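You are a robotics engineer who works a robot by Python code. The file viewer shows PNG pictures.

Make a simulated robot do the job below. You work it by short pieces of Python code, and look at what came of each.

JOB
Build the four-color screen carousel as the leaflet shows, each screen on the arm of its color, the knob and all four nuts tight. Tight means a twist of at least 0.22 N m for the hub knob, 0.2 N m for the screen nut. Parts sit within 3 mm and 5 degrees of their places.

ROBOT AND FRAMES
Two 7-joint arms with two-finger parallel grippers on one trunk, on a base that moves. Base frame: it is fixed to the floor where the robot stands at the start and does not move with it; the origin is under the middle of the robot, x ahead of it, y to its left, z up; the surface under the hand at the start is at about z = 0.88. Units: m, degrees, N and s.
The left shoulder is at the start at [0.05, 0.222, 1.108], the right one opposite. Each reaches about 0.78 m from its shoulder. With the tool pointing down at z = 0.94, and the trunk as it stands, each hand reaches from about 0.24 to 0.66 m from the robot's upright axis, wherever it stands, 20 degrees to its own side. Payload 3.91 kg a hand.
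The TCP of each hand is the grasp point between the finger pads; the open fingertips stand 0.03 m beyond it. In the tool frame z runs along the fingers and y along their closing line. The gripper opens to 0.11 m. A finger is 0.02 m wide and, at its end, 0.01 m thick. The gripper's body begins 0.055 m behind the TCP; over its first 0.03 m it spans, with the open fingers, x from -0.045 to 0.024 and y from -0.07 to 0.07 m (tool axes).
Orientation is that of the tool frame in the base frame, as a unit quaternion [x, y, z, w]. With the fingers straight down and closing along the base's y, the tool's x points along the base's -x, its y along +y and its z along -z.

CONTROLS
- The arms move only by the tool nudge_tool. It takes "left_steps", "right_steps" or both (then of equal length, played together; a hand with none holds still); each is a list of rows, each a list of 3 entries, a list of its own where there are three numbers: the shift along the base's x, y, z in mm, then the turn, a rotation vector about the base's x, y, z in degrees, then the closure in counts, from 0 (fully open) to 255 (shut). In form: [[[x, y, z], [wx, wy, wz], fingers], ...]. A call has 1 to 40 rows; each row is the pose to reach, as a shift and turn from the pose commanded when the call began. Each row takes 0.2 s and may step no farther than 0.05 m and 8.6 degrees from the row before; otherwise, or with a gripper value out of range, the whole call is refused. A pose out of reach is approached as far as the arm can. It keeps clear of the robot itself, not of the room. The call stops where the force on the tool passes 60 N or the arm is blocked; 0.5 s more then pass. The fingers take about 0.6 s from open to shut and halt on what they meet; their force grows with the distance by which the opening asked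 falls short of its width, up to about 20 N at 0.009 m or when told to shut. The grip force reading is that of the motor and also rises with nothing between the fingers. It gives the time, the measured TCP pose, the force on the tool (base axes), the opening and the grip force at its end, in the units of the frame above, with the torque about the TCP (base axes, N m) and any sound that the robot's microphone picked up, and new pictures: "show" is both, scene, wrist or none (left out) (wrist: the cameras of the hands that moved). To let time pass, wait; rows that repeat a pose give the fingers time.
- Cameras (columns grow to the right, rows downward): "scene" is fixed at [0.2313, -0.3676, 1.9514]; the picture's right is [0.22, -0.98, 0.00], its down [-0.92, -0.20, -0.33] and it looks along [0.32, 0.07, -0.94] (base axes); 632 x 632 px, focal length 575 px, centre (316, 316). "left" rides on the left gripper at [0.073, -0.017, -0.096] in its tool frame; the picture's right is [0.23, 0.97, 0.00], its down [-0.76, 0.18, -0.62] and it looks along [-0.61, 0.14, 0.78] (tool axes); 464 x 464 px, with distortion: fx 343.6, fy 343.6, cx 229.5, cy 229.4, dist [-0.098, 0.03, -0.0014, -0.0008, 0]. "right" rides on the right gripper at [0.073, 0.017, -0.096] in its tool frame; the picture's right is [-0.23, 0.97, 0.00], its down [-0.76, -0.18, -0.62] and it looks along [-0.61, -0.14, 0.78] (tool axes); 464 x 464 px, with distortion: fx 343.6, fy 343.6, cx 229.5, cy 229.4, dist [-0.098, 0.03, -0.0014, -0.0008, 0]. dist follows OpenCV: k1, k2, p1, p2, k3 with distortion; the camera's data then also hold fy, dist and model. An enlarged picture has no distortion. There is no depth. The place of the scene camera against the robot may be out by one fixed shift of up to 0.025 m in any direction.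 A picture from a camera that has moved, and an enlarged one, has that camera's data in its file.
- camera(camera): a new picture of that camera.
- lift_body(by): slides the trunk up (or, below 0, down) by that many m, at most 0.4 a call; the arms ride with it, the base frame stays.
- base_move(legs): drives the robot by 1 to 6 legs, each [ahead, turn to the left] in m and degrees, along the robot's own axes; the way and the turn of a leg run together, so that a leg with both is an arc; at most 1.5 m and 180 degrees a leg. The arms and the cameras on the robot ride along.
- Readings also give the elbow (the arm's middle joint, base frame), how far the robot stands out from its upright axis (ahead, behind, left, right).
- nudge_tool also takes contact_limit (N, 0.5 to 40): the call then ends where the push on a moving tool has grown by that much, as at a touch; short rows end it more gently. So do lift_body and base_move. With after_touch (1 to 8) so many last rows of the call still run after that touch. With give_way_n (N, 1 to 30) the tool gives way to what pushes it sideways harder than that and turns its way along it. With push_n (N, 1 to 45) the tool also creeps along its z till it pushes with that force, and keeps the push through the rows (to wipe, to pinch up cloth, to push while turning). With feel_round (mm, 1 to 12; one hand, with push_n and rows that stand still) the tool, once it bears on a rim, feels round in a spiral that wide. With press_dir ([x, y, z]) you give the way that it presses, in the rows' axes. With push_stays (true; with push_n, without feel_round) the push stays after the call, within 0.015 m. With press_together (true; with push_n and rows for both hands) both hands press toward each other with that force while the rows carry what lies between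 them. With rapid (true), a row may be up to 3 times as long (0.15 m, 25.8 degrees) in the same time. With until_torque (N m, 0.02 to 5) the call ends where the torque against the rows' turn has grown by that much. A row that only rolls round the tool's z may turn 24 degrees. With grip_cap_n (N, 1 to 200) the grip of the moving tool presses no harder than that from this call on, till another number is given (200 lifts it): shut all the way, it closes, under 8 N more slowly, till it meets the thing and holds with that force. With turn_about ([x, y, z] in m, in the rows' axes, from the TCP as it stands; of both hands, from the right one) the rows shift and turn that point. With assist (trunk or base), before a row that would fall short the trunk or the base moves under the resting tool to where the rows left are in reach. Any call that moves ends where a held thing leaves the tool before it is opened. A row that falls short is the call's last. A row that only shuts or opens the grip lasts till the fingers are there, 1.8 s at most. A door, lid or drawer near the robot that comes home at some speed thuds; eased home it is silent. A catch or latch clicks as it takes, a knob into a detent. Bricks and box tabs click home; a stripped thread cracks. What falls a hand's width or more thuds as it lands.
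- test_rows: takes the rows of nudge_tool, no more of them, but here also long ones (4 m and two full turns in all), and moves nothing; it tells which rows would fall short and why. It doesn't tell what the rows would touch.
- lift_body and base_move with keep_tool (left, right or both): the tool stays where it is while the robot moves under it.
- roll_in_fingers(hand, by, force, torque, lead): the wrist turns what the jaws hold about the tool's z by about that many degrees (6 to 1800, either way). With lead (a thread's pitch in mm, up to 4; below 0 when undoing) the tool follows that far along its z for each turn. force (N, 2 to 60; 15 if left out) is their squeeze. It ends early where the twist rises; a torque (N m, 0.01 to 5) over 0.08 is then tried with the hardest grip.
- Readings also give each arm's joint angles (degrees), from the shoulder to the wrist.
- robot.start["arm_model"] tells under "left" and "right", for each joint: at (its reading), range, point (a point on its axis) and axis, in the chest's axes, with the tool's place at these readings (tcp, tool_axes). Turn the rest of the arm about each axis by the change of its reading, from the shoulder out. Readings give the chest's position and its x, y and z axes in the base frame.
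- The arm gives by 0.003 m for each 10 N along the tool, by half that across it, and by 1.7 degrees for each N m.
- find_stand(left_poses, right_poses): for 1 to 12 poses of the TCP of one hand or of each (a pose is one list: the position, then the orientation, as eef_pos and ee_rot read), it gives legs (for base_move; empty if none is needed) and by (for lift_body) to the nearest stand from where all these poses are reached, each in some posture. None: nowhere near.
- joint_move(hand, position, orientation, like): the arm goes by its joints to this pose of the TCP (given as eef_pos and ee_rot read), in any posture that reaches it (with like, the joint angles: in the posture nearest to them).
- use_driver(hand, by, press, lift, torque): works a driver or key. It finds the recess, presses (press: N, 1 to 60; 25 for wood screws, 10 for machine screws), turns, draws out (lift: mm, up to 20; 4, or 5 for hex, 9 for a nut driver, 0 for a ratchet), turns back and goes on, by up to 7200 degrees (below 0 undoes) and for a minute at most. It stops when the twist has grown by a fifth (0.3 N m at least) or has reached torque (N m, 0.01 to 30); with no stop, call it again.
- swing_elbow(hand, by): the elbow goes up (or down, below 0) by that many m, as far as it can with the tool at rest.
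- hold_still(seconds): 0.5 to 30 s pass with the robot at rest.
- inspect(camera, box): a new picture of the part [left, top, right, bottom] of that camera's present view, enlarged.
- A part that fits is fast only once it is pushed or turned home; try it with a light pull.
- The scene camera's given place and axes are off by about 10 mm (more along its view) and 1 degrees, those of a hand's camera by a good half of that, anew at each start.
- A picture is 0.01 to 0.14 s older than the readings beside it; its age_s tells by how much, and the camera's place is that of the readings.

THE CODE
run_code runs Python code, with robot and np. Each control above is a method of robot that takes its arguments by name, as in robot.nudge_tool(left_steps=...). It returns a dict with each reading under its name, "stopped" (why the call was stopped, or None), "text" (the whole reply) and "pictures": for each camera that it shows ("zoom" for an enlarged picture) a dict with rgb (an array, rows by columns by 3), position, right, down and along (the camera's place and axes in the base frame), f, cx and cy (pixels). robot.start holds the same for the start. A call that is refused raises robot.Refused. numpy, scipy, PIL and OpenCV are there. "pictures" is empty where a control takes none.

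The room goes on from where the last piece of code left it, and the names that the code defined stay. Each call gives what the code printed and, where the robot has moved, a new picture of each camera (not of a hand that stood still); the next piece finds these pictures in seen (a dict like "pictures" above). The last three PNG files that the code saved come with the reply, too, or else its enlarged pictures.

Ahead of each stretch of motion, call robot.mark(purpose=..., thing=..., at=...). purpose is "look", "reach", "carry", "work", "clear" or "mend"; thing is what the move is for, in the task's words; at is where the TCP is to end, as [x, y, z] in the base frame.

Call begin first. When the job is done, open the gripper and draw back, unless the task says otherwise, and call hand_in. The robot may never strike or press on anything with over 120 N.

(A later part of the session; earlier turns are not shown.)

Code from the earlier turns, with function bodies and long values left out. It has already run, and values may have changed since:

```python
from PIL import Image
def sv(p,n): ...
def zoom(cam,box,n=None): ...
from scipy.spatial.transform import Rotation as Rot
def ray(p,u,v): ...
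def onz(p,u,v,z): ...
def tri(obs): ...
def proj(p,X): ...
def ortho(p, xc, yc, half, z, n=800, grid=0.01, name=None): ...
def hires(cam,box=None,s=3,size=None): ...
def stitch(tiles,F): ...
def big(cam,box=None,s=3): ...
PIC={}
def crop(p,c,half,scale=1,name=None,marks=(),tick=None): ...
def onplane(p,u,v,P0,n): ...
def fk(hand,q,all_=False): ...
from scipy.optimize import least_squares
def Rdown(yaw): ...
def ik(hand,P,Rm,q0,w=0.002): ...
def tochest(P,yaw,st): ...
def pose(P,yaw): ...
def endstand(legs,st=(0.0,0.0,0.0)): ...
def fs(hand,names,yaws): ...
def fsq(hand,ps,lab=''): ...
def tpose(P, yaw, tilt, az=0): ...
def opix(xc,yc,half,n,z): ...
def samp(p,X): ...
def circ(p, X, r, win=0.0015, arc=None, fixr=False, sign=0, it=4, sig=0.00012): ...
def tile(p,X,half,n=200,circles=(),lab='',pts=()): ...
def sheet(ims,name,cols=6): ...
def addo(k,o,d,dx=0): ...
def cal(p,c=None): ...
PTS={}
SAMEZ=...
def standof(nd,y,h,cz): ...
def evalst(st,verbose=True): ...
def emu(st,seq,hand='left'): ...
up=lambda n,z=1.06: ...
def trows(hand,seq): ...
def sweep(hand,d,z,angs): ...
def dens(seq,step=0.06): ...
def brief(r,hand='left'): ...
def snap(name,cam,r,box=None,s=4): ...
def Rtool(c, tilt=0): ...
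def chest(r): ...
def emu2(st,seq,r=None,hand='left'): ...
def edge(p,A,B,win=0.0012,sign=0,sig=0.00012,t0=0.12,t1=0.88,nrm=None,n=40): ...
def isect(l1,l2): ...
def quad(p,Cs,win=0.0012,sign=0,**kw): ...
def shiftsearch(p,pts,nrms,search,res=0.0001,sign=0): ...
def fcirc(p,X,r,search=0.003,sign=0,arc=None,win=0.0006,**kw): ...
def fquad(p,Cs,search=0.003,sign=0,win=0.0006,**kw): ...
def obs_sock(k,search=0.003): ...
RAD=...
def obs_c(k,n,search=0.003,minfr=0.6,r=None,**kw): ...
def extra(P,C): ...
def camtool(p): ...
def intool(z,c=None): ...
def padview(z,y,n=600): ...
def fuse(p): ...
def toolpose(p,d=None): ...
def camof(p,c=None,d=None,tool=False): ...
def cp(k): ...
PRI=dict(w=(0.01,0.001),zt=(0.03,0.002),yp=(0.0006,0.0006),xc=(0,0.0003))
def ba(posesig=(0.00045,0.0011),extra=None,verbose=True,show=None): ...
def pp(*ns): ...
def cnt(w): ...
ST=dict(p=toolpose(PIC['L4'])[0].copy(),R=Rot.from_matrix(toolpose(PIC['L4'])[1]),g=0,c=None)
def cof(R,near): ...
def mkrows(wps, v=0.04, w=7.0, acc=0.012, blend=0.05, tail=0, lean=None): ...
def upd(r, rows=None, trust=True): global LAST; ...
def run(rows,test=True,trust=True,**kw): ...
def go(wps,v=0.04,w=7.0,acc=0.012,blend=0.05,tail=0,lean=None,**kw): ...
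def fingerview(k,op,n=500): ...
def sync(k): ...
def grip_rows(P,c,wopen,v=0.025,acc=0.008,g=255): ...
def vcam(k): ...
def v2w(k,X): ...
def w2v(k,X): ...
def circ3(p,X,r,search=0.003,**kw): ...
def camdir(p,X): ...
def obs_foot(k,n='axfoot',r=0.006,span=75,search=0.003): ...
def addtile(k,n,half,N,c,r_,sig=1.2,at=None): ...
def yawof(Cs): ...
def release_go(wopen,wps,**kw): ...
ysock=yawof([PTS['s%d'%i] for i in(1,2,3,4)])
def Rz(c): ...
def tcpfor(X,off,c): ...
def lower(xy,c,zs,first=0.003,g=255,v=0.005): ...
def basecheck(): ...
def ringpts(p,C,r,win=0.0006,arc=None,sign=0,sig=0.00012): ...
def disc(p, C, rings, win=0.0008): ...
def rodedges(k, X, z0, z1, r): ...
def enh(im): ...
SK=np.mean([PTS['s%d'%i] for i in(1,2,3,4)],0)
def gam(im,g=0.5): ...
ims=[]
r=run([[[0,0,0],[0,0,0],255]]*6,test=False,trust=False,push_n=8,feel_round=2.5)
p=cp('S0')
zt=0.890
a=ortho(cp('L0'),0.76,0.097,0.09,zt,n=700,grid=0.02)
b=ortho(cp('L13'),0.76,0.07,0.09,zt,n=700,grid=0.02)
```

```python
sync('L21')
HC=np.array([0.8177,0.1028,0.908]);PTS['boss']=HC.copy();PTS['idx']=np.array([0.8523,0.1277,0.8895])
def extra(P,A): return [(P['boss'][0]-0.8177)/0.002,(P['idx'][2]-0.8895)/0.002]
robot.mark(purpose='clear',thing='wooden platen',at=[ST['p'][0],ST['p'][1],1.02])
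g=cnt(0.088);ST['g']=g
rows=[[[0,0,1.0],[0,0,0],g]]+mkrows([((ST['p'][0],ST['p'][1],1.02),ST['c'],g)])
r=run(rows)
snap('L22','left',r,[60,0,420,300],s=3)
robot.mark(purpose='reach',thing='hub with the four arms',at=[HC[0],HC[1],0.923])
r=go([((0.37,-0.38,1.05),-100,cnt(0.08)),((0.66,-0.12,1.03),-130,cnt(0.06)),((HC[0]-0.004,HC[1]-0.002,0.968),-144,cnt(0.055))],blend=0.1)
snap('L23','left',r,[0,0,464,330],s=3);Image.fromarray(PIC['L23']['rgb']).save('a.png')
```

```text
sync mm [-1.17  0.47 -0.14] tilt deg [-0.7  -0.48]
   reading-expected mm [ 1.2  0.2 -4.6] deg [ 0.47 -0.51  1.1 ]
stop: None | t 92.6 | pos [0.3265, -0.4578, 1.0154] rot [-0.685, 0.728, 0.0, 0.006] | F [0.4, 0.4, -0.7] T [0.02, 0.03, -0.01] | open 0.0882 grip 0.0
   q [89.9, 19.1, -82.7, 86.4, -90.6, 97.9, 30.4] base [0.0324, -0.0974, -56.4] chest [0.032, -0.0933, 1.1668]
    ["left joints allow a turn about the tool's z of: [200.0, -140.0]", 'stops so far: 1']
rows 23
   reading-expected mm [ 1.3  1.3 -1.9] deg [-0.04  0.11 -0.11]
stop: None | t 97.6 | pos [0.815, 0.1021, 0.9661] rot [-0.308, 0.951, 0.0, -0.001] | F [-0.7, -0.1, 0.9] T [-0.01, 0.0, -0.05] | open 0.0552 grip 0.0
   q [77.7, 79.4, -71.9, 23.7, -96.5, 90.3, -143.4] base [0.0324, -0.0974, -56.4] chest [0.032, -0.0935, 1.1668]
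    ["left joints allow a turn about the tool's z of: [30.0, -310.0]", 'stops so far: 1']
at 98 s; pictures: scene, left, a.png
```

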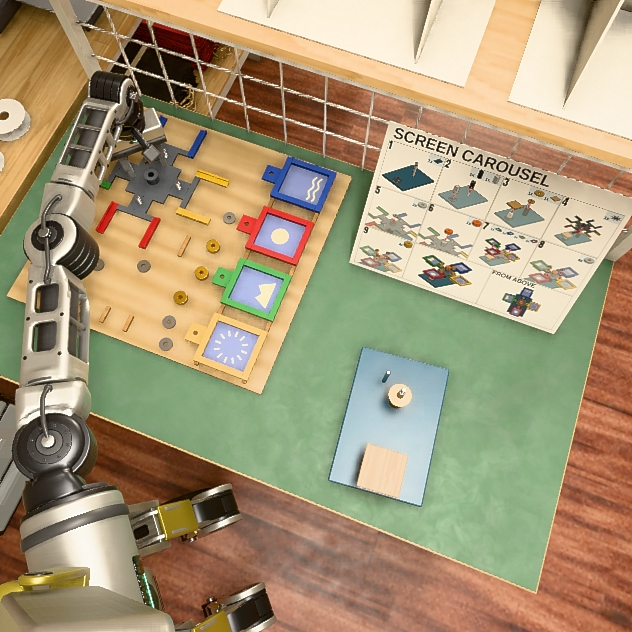

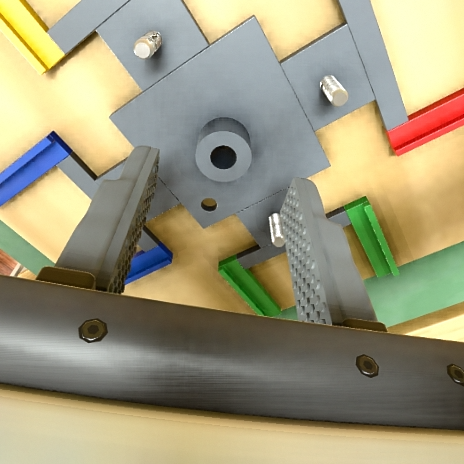

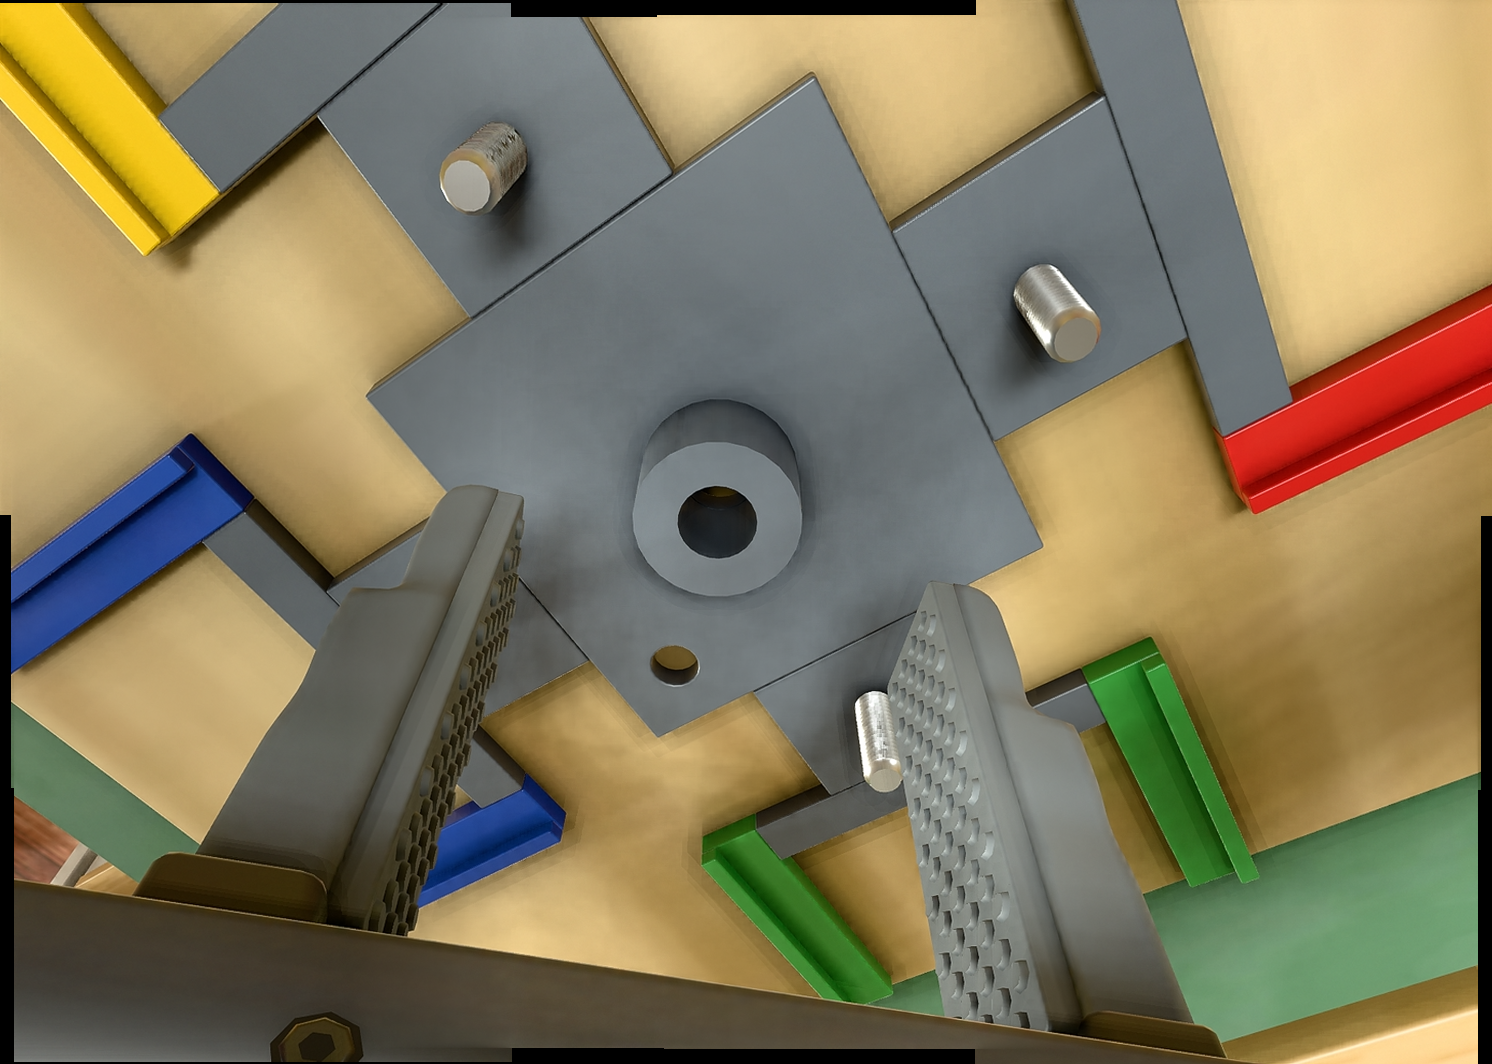

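```python
hy=-9.1
for n,a in dict(sblue=0,sgreen=90,sred=180,syellow=270).items():
    PTS[n]=np.r_[HC[:2],0.9155]+Rz(hy+a)@[0.06,0,0];RAD[n]=3.0
ims=[obs_c('L23',n,0.003) for n in ['boss','idx','sred','syellow','sgreen']]+[obs_c('S0',n,0.002) for n in ['boss','idx','sred','syellow','sgreen','sblue']]+[obs_c('L0','sred',0.002)]
sheet(ims,'a.png')
SAMEZ.append(['sblue','sgreen','sred','syellow'])
def extra(P,A): return []
sd=ba(extra=extra,show=1);pp('boss','idx','sred','syellow','sgreen','sblue');sync('L23')
for n in ['idx','sred','syellow','sgreen','sblue']:
    d=PTS[n]-PTS['boss'];print(n,np.hypot(*d[:2]),np.degrees(np.arctan2(d[1],d[0])),d[2])
d=PTS['pin']-PTS['axle'];print('pin',np.hypot(*d[:2]),np.degrees(np.arctan2(d[1],d[0])))
p=cp('L22');Cq=np.r_[SK[:2],0.9475]
sheet([tile(p,Cq,0.045,700,pts=[Cq+Rz(ysock)@[a*0.036,b*0.036,0] for a in(-1,1) for b in(-1,1)])],'b.png');basecheck();
```

```text
scene [-9.24 -1.73 11.3 ] [-0.455  0.706  0.695] sd [1.36 1.36 1.68] [0.067 0.07  0.03 ]
left [ 4.32 -0.36 -2.22] [-0.399 -0.65   0.089] sd [0.19 1.04 1.33] [0.05  0.053 0.038]
{'w': 9.7, 'zt': 30.0, 'yp': 0.75, 'xc': -0.07} [0.1  1.64 0.2  0.26]
pad [-0.5  0.1 -0.  -0.8  0.  -0.2  0.1  0.   0.8  0.7 -0.3  0.1  0.1  0.  -0.5  0.1 -0.  -0.8  0.  -0.2  0.1  0.   0.8  0.7 -0.3  0.1  0.1  0. ]
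L23 5 med 0.05 max 0.1 syellow [ 0.36 -0.11  0.31] [-0.    -0.008  0.013]
boss [0.8173 0.1028 0.9098] [0.6 0.5 2. ]
idx [0.8511 0.1268 0.8927] [2.2 1.8 4.3]
sred [0.7584 0.113  0.9152] [0.4 0.3 1.7]
syellow [0.8077 0.0439 0.9151] [0.4 0.3 1.7]
sgreen [0.8274 0.1622 0.9152] [0.5 0.5 1.7]
sblue [0.8769 0.0932 0.9152] [0.5 0.4 1.7]
sync mm [ 1.08  0.29 -0.36] tilt deg [-0.1  -0.02]
idx 0.041451923431996204 35.33856754726449 -0.017067827409997127
sred 0.059769198573164053 170.18734172824094 0.0053639852898353935
syellow 0.05972710867707961 -99.24895800951661 0.005343550105921802
sgreen 0.06021240134563712 80.29815817643872 0.005353764326364918
sblue 0.06044426477102063 -9.126289203386698 0.005353764326364918
pin 0.04218805138638982 41.27648035746758
axle shift mm [ 0.0462 -0.0194  0.    ] front edge shift [-0.0186 -0.0973]
at 98 s; pictures: a.png, b.png
```

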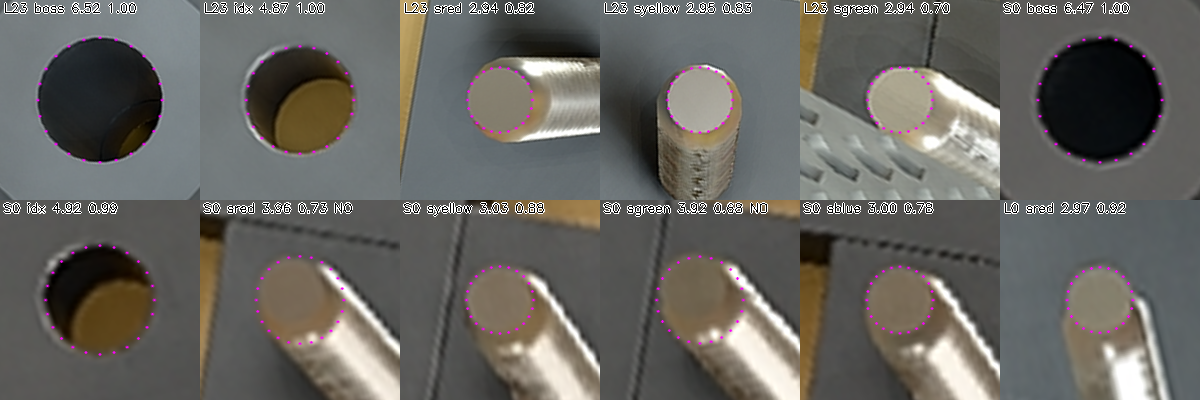

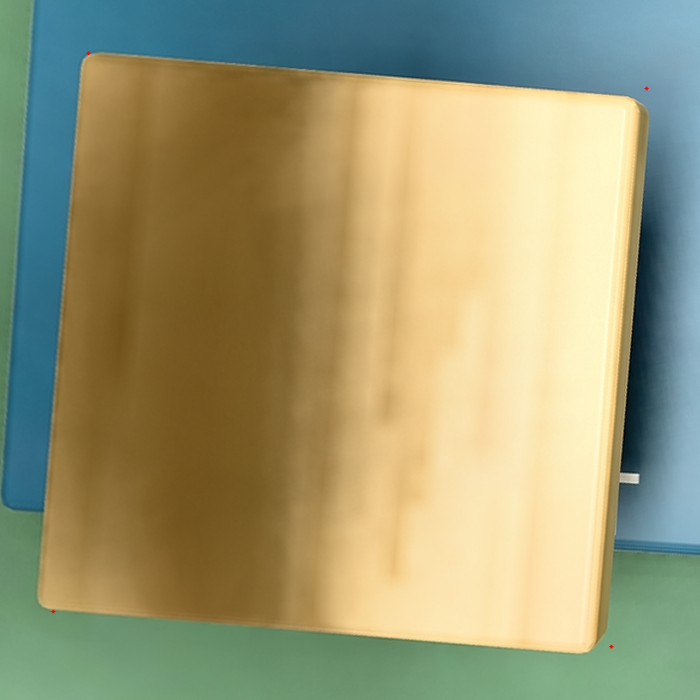

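```python
PRI['zt']=(0.0305,0.0001)
def extra(P,A): return [(np.hypot(*(P['idx']-P['boss'])[:2])-0.04243)/0.0001]
sd=ba(extra=extra,show=1);pp('boss','idx','sred','axle','axfoot','pin','w1','n1','knob');sync('L23')
H=PTS['boss'].copy()
r=run(grip_rows(np.r_[H[:2],PTS['idx'][2]+0.003+0.0305],-144,0.042))
snap('L24','left',r,[0,0,464,330],s=3);Image.fromarray(PIC['L24']['rgb']).save('a.png')
```

```text
scene [-9.22 -1.69 11.75] [-0.462  0.706  0.695] sd [1.36 1.23 0.79] [0.065 0.07  0.03 ]
left [ 4.33 -0.67 -1.87] [-0.401 -0.653  0.09 ] sd [0.19 0.3  0.52] [0.05  0.052 0.038]
{'w': 9.7, 'zt': 30.5, 'yp': 0.76, 'xc': -0.07} [0.1  0.1  0.2  0.26]
pad [-0.4  0.1 -0.  -0.8  0.  -0.2  0.1  0.   0.8  0.7 -0.3  0.1  0.1  0.  -0.4  0.1 -0.  -0.8  0.  -0.2  0.1  0.   0.8  0.7 -0.3  0.1  0.1  0. ]
L23 5 med 0.06 max 0.1 boss [ 0.38 -0.12  0.32] [ 0.001 -0.013  0.005]
boss [0.8173 0.1029 0.9092] [0.6 0.5 1.2]
idx [0.8519 0.1275 0.8908] [0.6 0.5 1. ]
sred [0.7584 0.113  0.9147] [0.4 0.3 0.7]
axle [ 0.4583 -0.47    0.9886] [0.3 0.2 0.6]
axfoot [ 0.4584 -0.47    0.8913] [0.3 0.3 0.6]
pin [ 0.49   -0.4422  0.9606] [0.3 0.3 0.6]
w1 [0.6086 0.156  0.8896] [0.3 0.3 0.6]
n1 [0.6262 0.2428 0.9006] [0.4 0.4 0.7]
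knob [0.5716 0.2576 0.9066] [0.4 0.7 1.1]
sync mm [ 0.02 -0.01  0.01] tilt deg [-0.1  -0.02]
   reading-expected mm [-0.9 -2.1  0.5] deg [ 0.22  0.07 -0.11]
stop: None | t 99.5 | pos [0.8164, 0.1008, 0.9248] rot [-0.308, 0.951, 0.002, 0.0] | F [-0.7, 0.3, 0.8] T [0.0, -0.03, -0.02] | open 0.0279 grip 20.1
   q [69.7, 75.6, -71.6, 17.2, -90.4, 84.8, -146.6] base [0.0324, -0.0974, -56.4] chest [0.0319, -0.0934, 1.1668]
    ["left joints allow a turn about the tool's z of: [20.0, -320.0]", 'stops so far: 1']
at 100 s; pictures: scene, left, a.png
```

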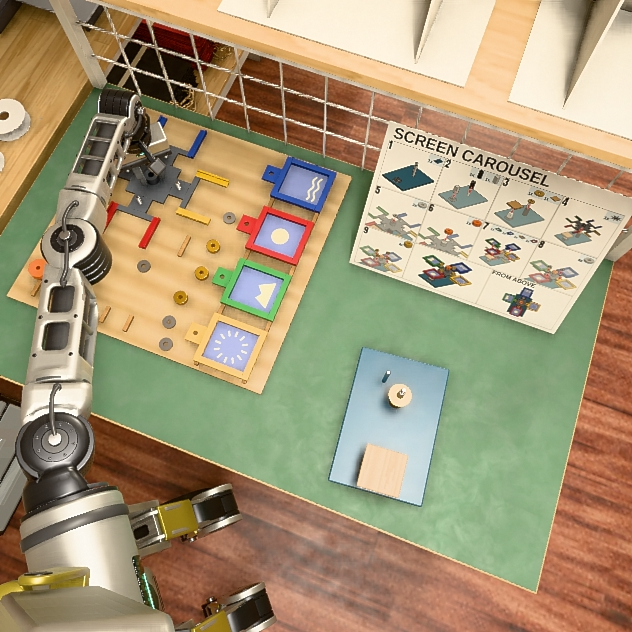

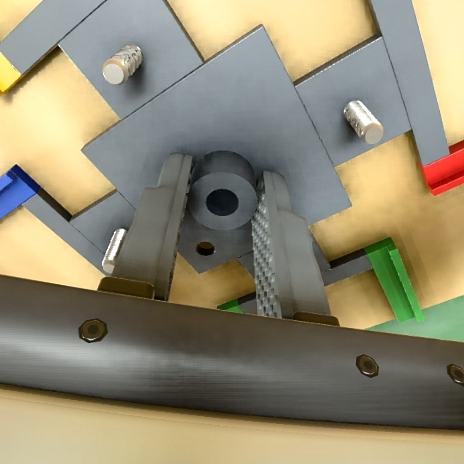

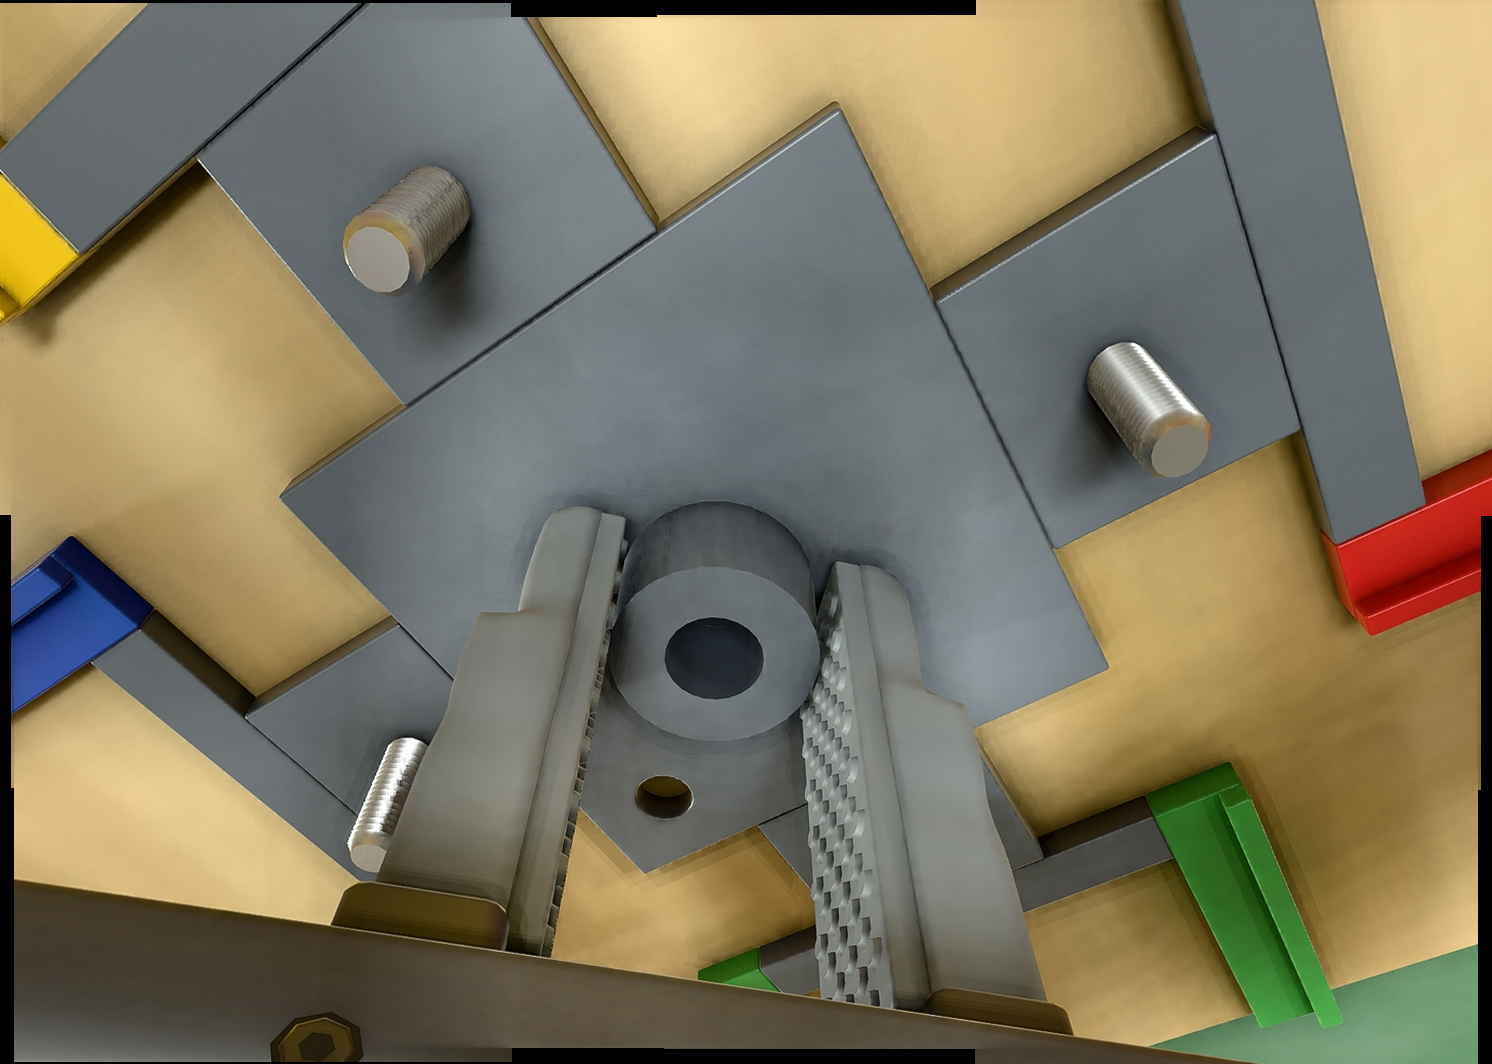

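```python
HM=dict(boss=np.zeros(3),idx=np.array([0.03,0.03,-0.0185]),sblue=np.array([0.06,0,0.0055]),sgreen=np.array([0,0.06,0.0055]),sred=np.array([-0.06,0,0.0055]),syellow=np.array([0,-0.06,0.0055]))
def fitmodel(p,M,t,R,names,search=0.002,rad=None,ims=None,lean_sig=None):
    uv=[];X=[]
    for n in names:
        r_=(rad or RAD)[n]/1000
        try: C,rr,fr,_=fcirc(p,t+R@M[n],r_,search)
        except Exception as e: print(n,e);continue
        ok=fr>0.6 and abs(rr-r_)<0.0004
        if ims is not None: ims.append(tile(p,C,max(0.009,rr*1.6),200,[(C,rr)],'%s %.2f %.2f %s'%(n,rr*1000,fr,'' if ok else 'NO')))
        if ok: uv.append(proj(p,C));X.append(M[n])
    X=np.array(X);uv=np.array(uv)
    def f(x):
        e=(proj(p,x[:3]+X@(Rot.from_rotvec(x[3:]).as_matrix()@R).T)-uv).ravel()
        return np.r_[e,x[3:5]/(lean_sig or 1)*0.3]
    s=least_squares(f,np.r_[t,0,0,0],x_scale=[1e-3]*3+[1e-2]*3)
    R2=Rot.from_rotvec(s.x[3:]).as_matrix()@R
    print('fit',len(X),'res',np.round(np.abs(s.fun).max(),2),'t',np.round(s.x[:3]*1000,2),'yaw %.2f'%np.degrees(np.arctan2(R2[1,0],R2[0,0])),'up',np.round(np.degrees(R2[:2,2]),2))
    return s.x[:3],R2
ims=[];fuse(PIC['L24'])
tH,RH=fitmodel(vcam('L24'),HM,np.array([0,0,-0.0156]),Rz(-9.47+144),['boss','idx','sred','syellow','sblue'],ims=ims);sheet(ims,'b.png')
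sync('L24')
YB=-3.7
c=YB-np.degrees(np.arctan2(RH[1,0],RH[0,0]));AX=PTS['axle'].copy();print(c)
Pt=tcpfor(AX+[0,0,0.013],tH+[0,0,-0.0245],c);print(Pt)
robot.mark(purpose='carry',thing='hub onto the axle and pin',at=[Pt[0],Pt[1],0.986])
r=go([((ST['p'][0]-0.003,ST['p'][1]-0.001,0.995),ST['c'],255),((0.66,-0.13,1.055),-141,255),((Pt[0]+0.015,Pt[1]+0.035,1.06),c,255),(Pt+[0,0.001,0],c,255)],blend=0.07,v=0.035,acc=0.008)
snap('L25','left',r,[0,0,464,330],s=3);Image.fromarray(PIC['L25']['rgb']).save('a.png')
```

```text
fit 5 res 1.56 t [ -0.65   0.05 -15.6 ] yaw 134.57 up [-0.24 -0.26]
sync mm [-1.23 -0.61  0.87] tilt deg [-0.07  0.2 ]
-138.2684266412976
[ 0.4578 -0.4704  1.0417]
rows 26
   reading-expected mm [2.9 0.4 1.7] deg [ 0.08 -0.21 -0.04]
stop: None | t 105.2 | pos [0.4607, -0.469, 1.0434] rot [-0.356, 0.935, 0.0, 0.002] | F [0.9, -0.3, -4.6] T [0.0, -0.01, 0.0] | open 0.0279 grip 19.7
   q [92.6, 24.9, -80.8, 68.1, -91.9, 100.5, -38.4] base [0.0324, -0.0974, -56.4] chest [0.0325, -0.0947, 1.1658]
    ["left joints allow a turn about the tool's z of: [130.0, -210.0]", 'stops so far: 1']
at 105 s; pictures: scene, left, b.png, a.png
```

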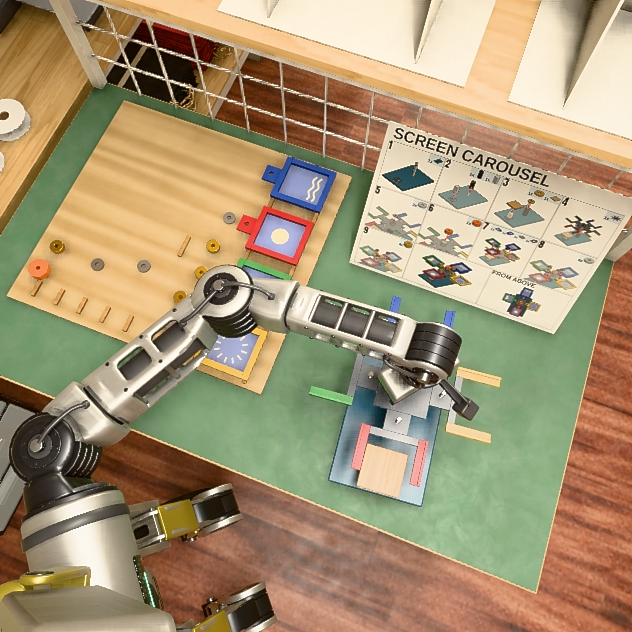

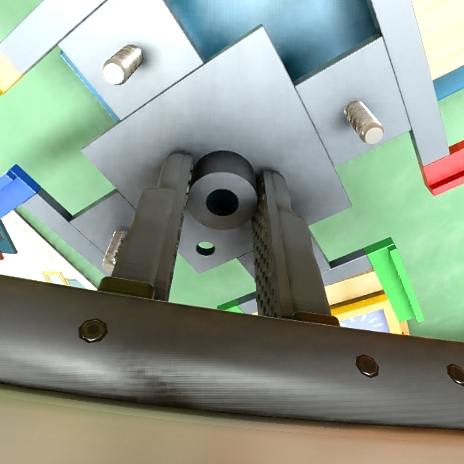

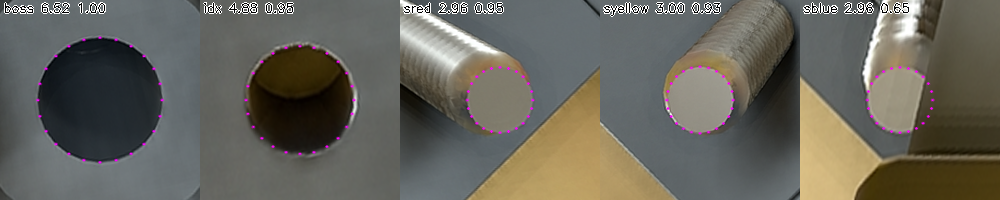

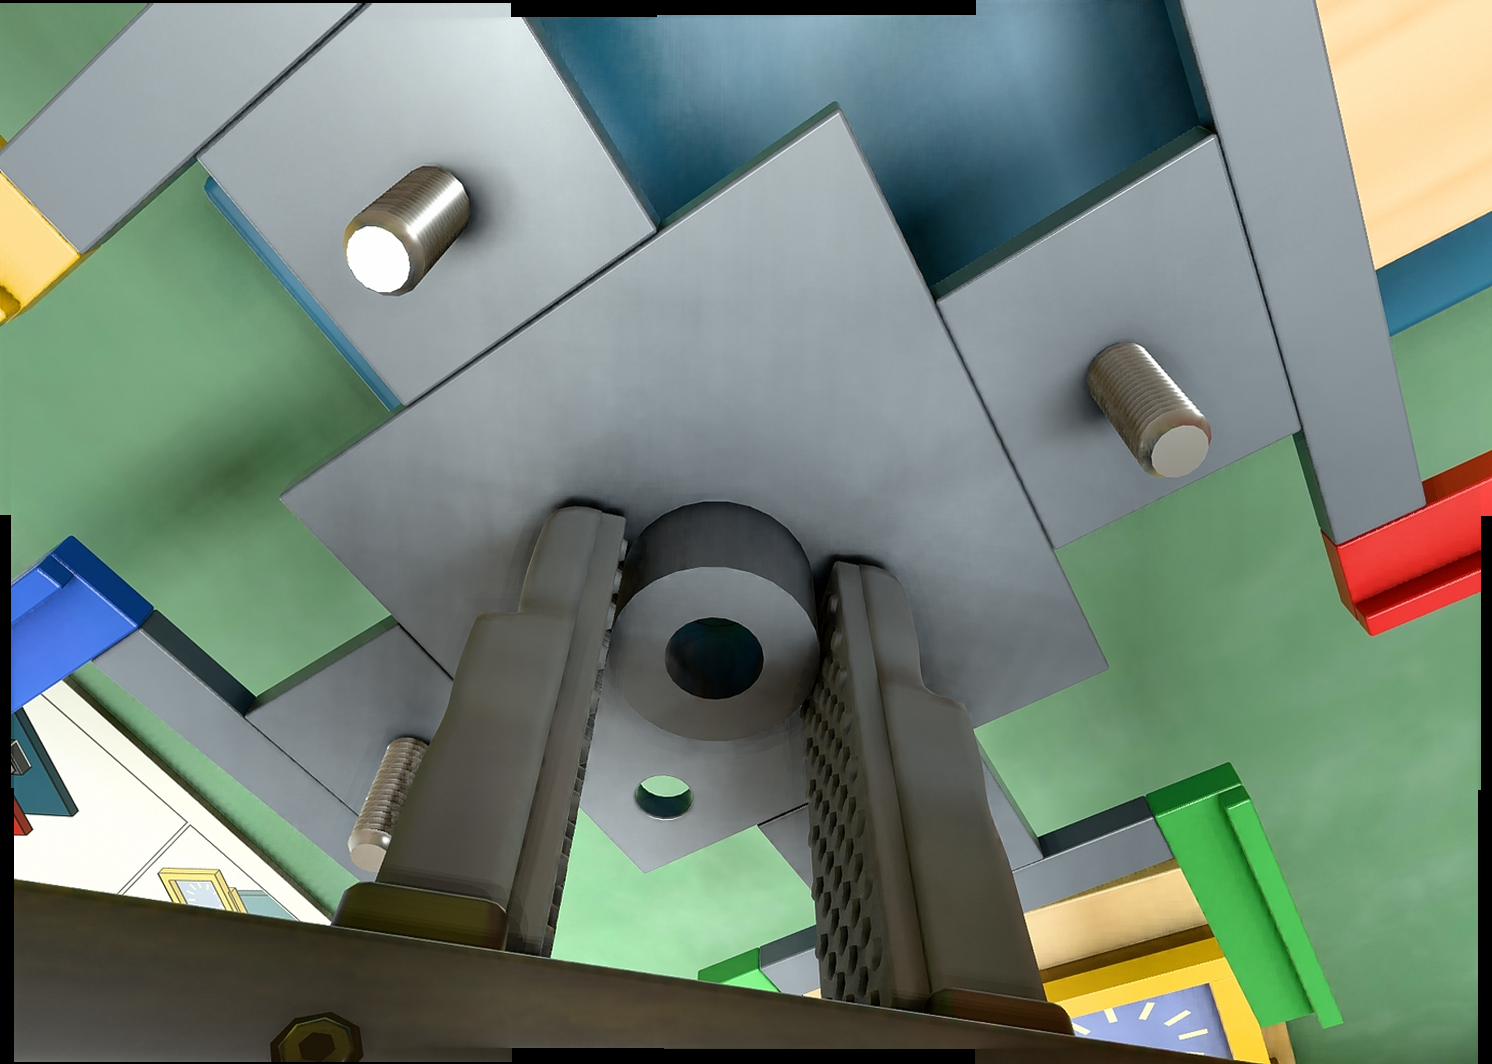

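```python
fuse(PIC['L25']);print(toolpose(PIC['L25']))
tH,RH=fitmodel(vcam('L25'),HM,tH,RH,['boss','idx','sred','syellow','sblue'])
ims=[tile(cp(k),PTS['b2'],0.008,400,pts=[PTS['b2']],lab=k) for k in ['L7','L14','L25']]
Y=np.array([0.4585,-0.19,0.9045])
ims+=[tile(cp(k),Y,0.03,400,lab=k) for k in ['L7','S0','L25']]
sheet(ims,'a.png',3);print(w2v('L25',PTS['axle']),w2v('L25',PTS['pin']),tH+RH@HM['idx'])
```

```text
(array([ 0.46  , -0.4683,  1.0427]), array([[-0.7469, -0.6649,  0.0028],
       [-0.6649,  0.7469,  0.0016],
       [-0.0032, -0.0006, -1.    ]]))
fit 5 res 1.48 t [ -0.66   0.04 -15.61] yaw 134.54 up [-0.23 -0.21]
[ 0.0025  0.0001 -0.0541] [-0.0395  0.0004 -0.0822] [-0.043   0.0004 -0.0343]
at 105 s; pictures: a.png
```

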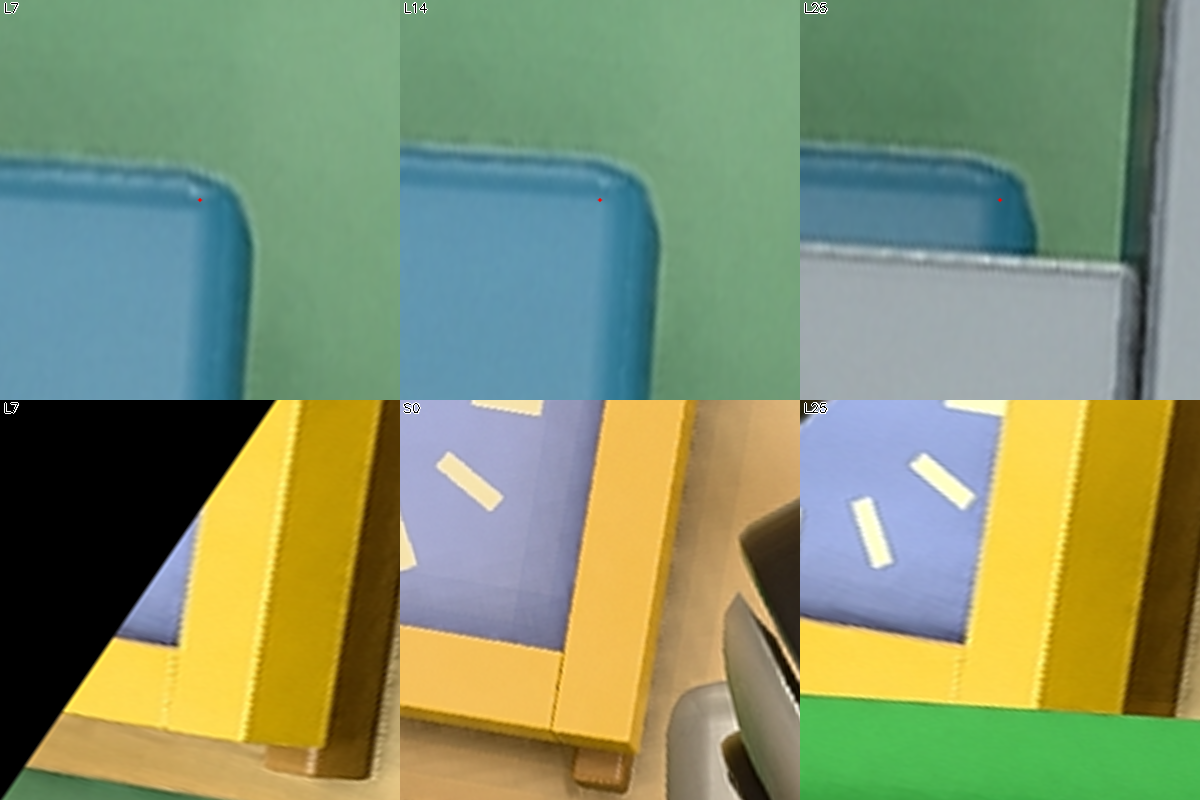

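```python
sync('L25')
c=YB-np.degrees(np.arctan2(RH[1,0],RH[0,0]))
Pt=tcpfor([0.4585,-0.4696,0.9458],tH+[0,0,-0.0245],c);print(Pt,c)
r=run(lower(Pt[:2],c,[1.013,1.008,1.002,0.998,Pt[2]+0.002,Pt[2],Pt[2]-0.002],first=0.006,v=0.004),contact_limit=7)
snap('L26','left',r,[0,0,464,330],s=3);Image.fromarray(PIC['L26']['rgb']).save('a.png')
```

```text
sync mm [-0.68  0.68 -0.74] tilt deg [0.16 0.09]
[ 0.458  -0.47    0.9859] -138.24346766285885
stop: stopped in row 19 (left hand): the force on the tool changed by as much as was asked; the commanded pose now lies on the row's line, as far along as the tool got | t 109.8 | pos [0.4575, -0.4709, 0.9865] rot [-0.356, 0.935, 0.0, 0.002] | F [0.5, 0.5, -5.3] T [0.02, -0.01, -0.01] | open 0.0279 grip 20.0
   q [87.2, 25.3, -82.8, 69.5, -94.7, 94.8, -37.8] base [0.0323, -0.0974, -56.4] chest [0.0325, -0.0947, 1.1657]
    ["left joints allow a turn about the tool's z of: [130.0, -210.0]", 'stops so far: 1', "stopped in row 19 (left hand): the force on the tool changed by as much as was asked; the commanded pose now lies on the row's line, as far along as the tool got"]
at 110 s; pictures: scene, left, a.png
```

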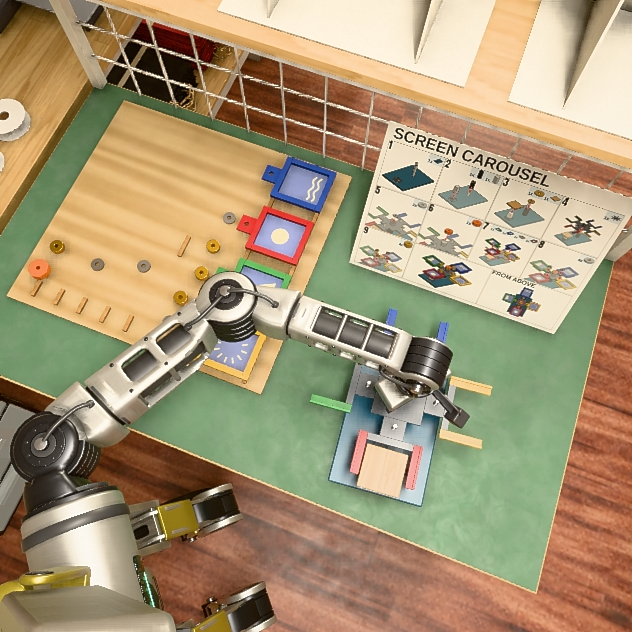

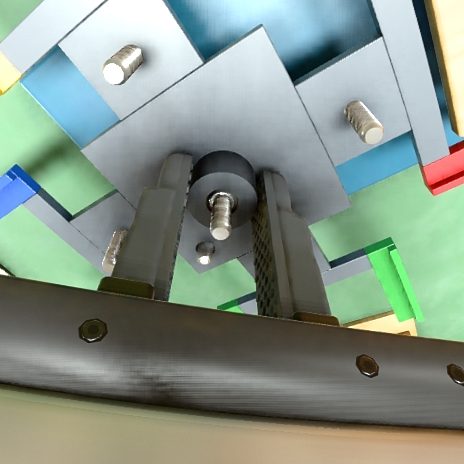

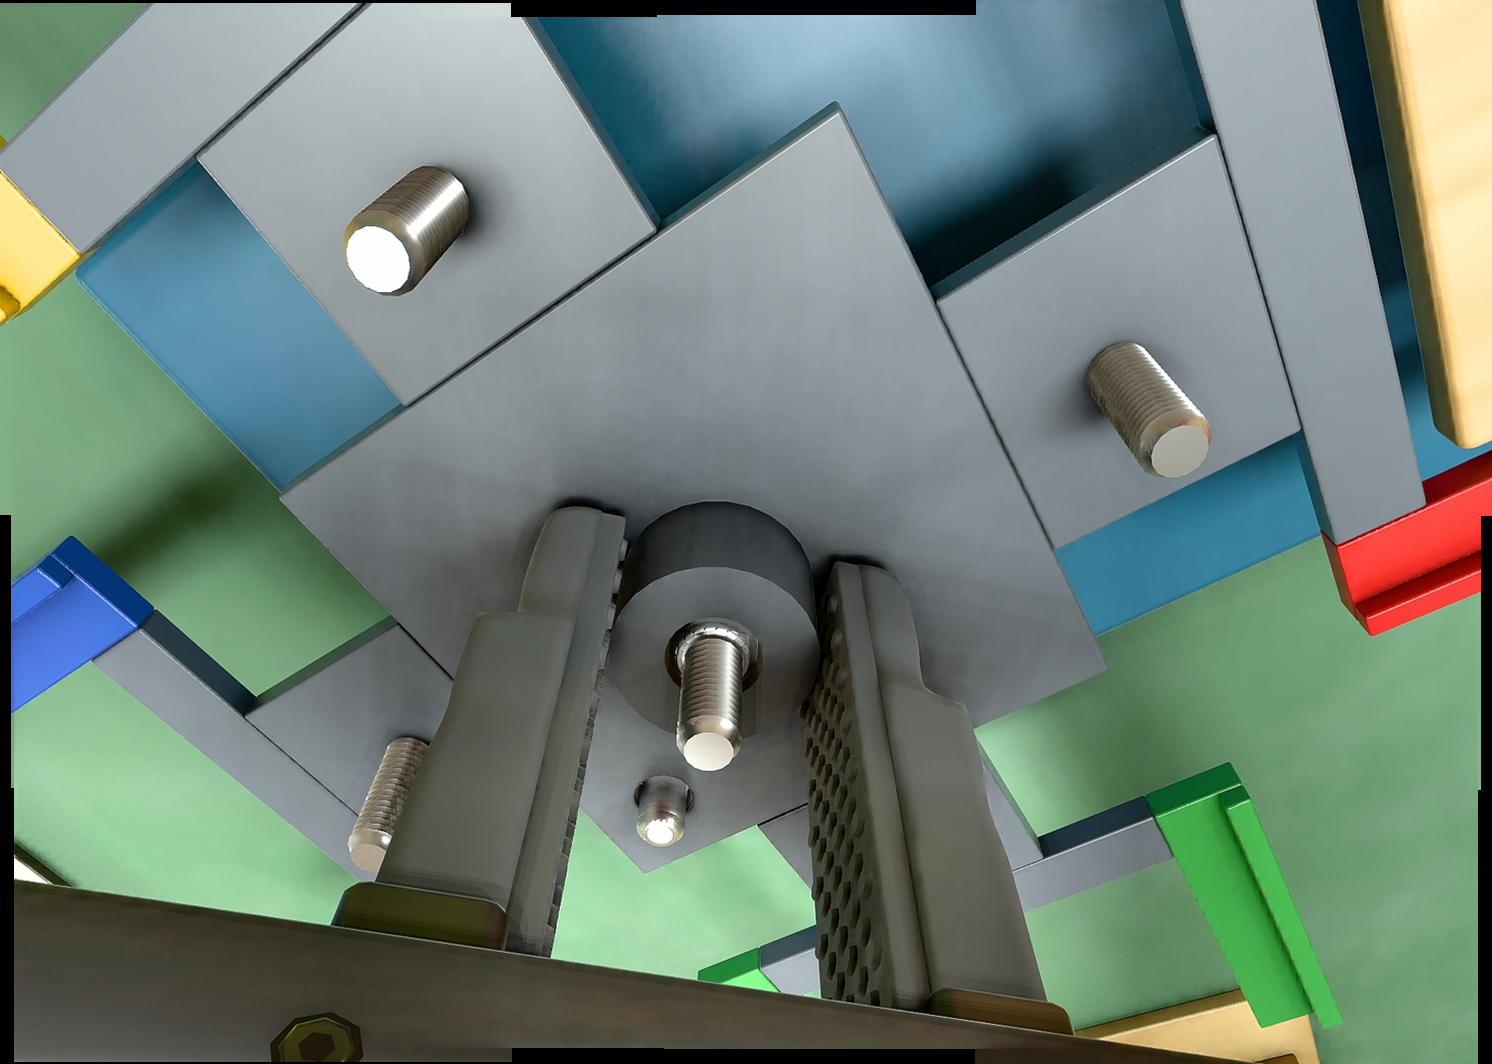

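```python
for n in ['w1','w2','w3','w4','w5']:
    print(n,[round(circ(cp(k),PTS[n],0.013,win=0.0006,arc=[(a-70,a+70)])[1]*1000,2) for k in['S0','L0'] for a in[camdir(cp(k),PTS[n])+180]],PTS[n])
obs_c('L26','axle',0.002);obs_c('L26','pin',0.002,r=2.0);sd=ba(extra=extra,verbose=False);sync('L26')
print('boss top',v2w('L26',tH),'axle',PTS['axle'])
robot.mark(purpose='clear',thing='hub',at=[ST['p'][0],ST['p'][1],1.04])
r=release_go(0.044,[((ST['p'][0],ST['p'][1],1.04),ST['c'],None)])
snap('L27','left',r,[0,0,464,300],s=3)
W=PTS['w5'].copy()
robot.mark(purpose='reach',thing='grey washer for the hub',at=[W[0],W[1],0.916])
r=go([((0.49,-0.40,1.05),-145,cnt(0.044)),((0.52,-0.13,1.02),-190,cnt(0.044)),((W[0]+0.004,W[1]-0.003,0.955),-203,cnt(0.044))],blend=0.1)
snap('L28','left',r,[0,0,464,300],s=3);Image.fromarray(PIC['L28']['rgb']).save('a.png')
```

```text
w1 [np.float64(12.95), np.float64(13.01)] [0.6086 0.156  0.8896]
w2 [np.float64(12.94), np.float64(12.95)] [0.624  0.0649 0.8896]
w3 [np.float64(13.06), np.float64(13.03)] [ 0.7632 -0.075   0.8896]
w4 [np.float64(12.92), np.float64(13.01)] [ 0.5214 -0.0177  0.8896]
w5 [np.float64(12.97), np.float64(12.96)] [ 0.4773 -0.0242  0.8896]
sync mm [-0.24  0.25 -0.42] tilt deg [0.2  0.05]
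boss top [ 0.4578 -0.4702  0.9705] axle [ 0.4582 -0.47    0.9887]
rows 6
   reading-expected mm [ 0.9 -1.4  0.2] deg [-0.04  0.11  0.22]
stop: None | t 111.7 | pos [0.4582, -0.4721, 1.0402] rot [-0.358, 0.934, 0.0, -0.001] | F [-0.4, 0.3, 0.4] T [-0.01, -0.02, 0.02] | open 0.0438 grip 0.2
   q [92.3, 24.3, -80.7, 67.4, -91.9, 100.2, -38.3] base [0.0324, -0.0974, -56.4] chest [0.0322, -0.0945, 1.1658]
    ["left joints allow a turn about the tool's z of: [130.0, -210.0]", 'stops so far: 1']
rows 15
   reading-expected mm [ 0.1 -1.   0.5] deg [-0.09  0.13  0.27]
stop: None | t 115.0 | pos [0.4814, -0.0282, 0.9555] rot [0.197, 0.98, -0.001, -0.001] | F [-0.5, -0.1, 0.4] T [0.03, 0.0, 0.02] | open 0.0438 grip 0.0
   q [80.1, 120.6, -89.3, 139.9, -92.5, 81.2, -126.6] base [0.0324, -0.0974, -56.4] chest [0.0339, -0.0935, 1.1672]
    ["left joints allow a turn about the tool's z of: [40.0, -300.0]", 'stops so far: 1']
at 115 s; pictures: scene, left, a.png
```

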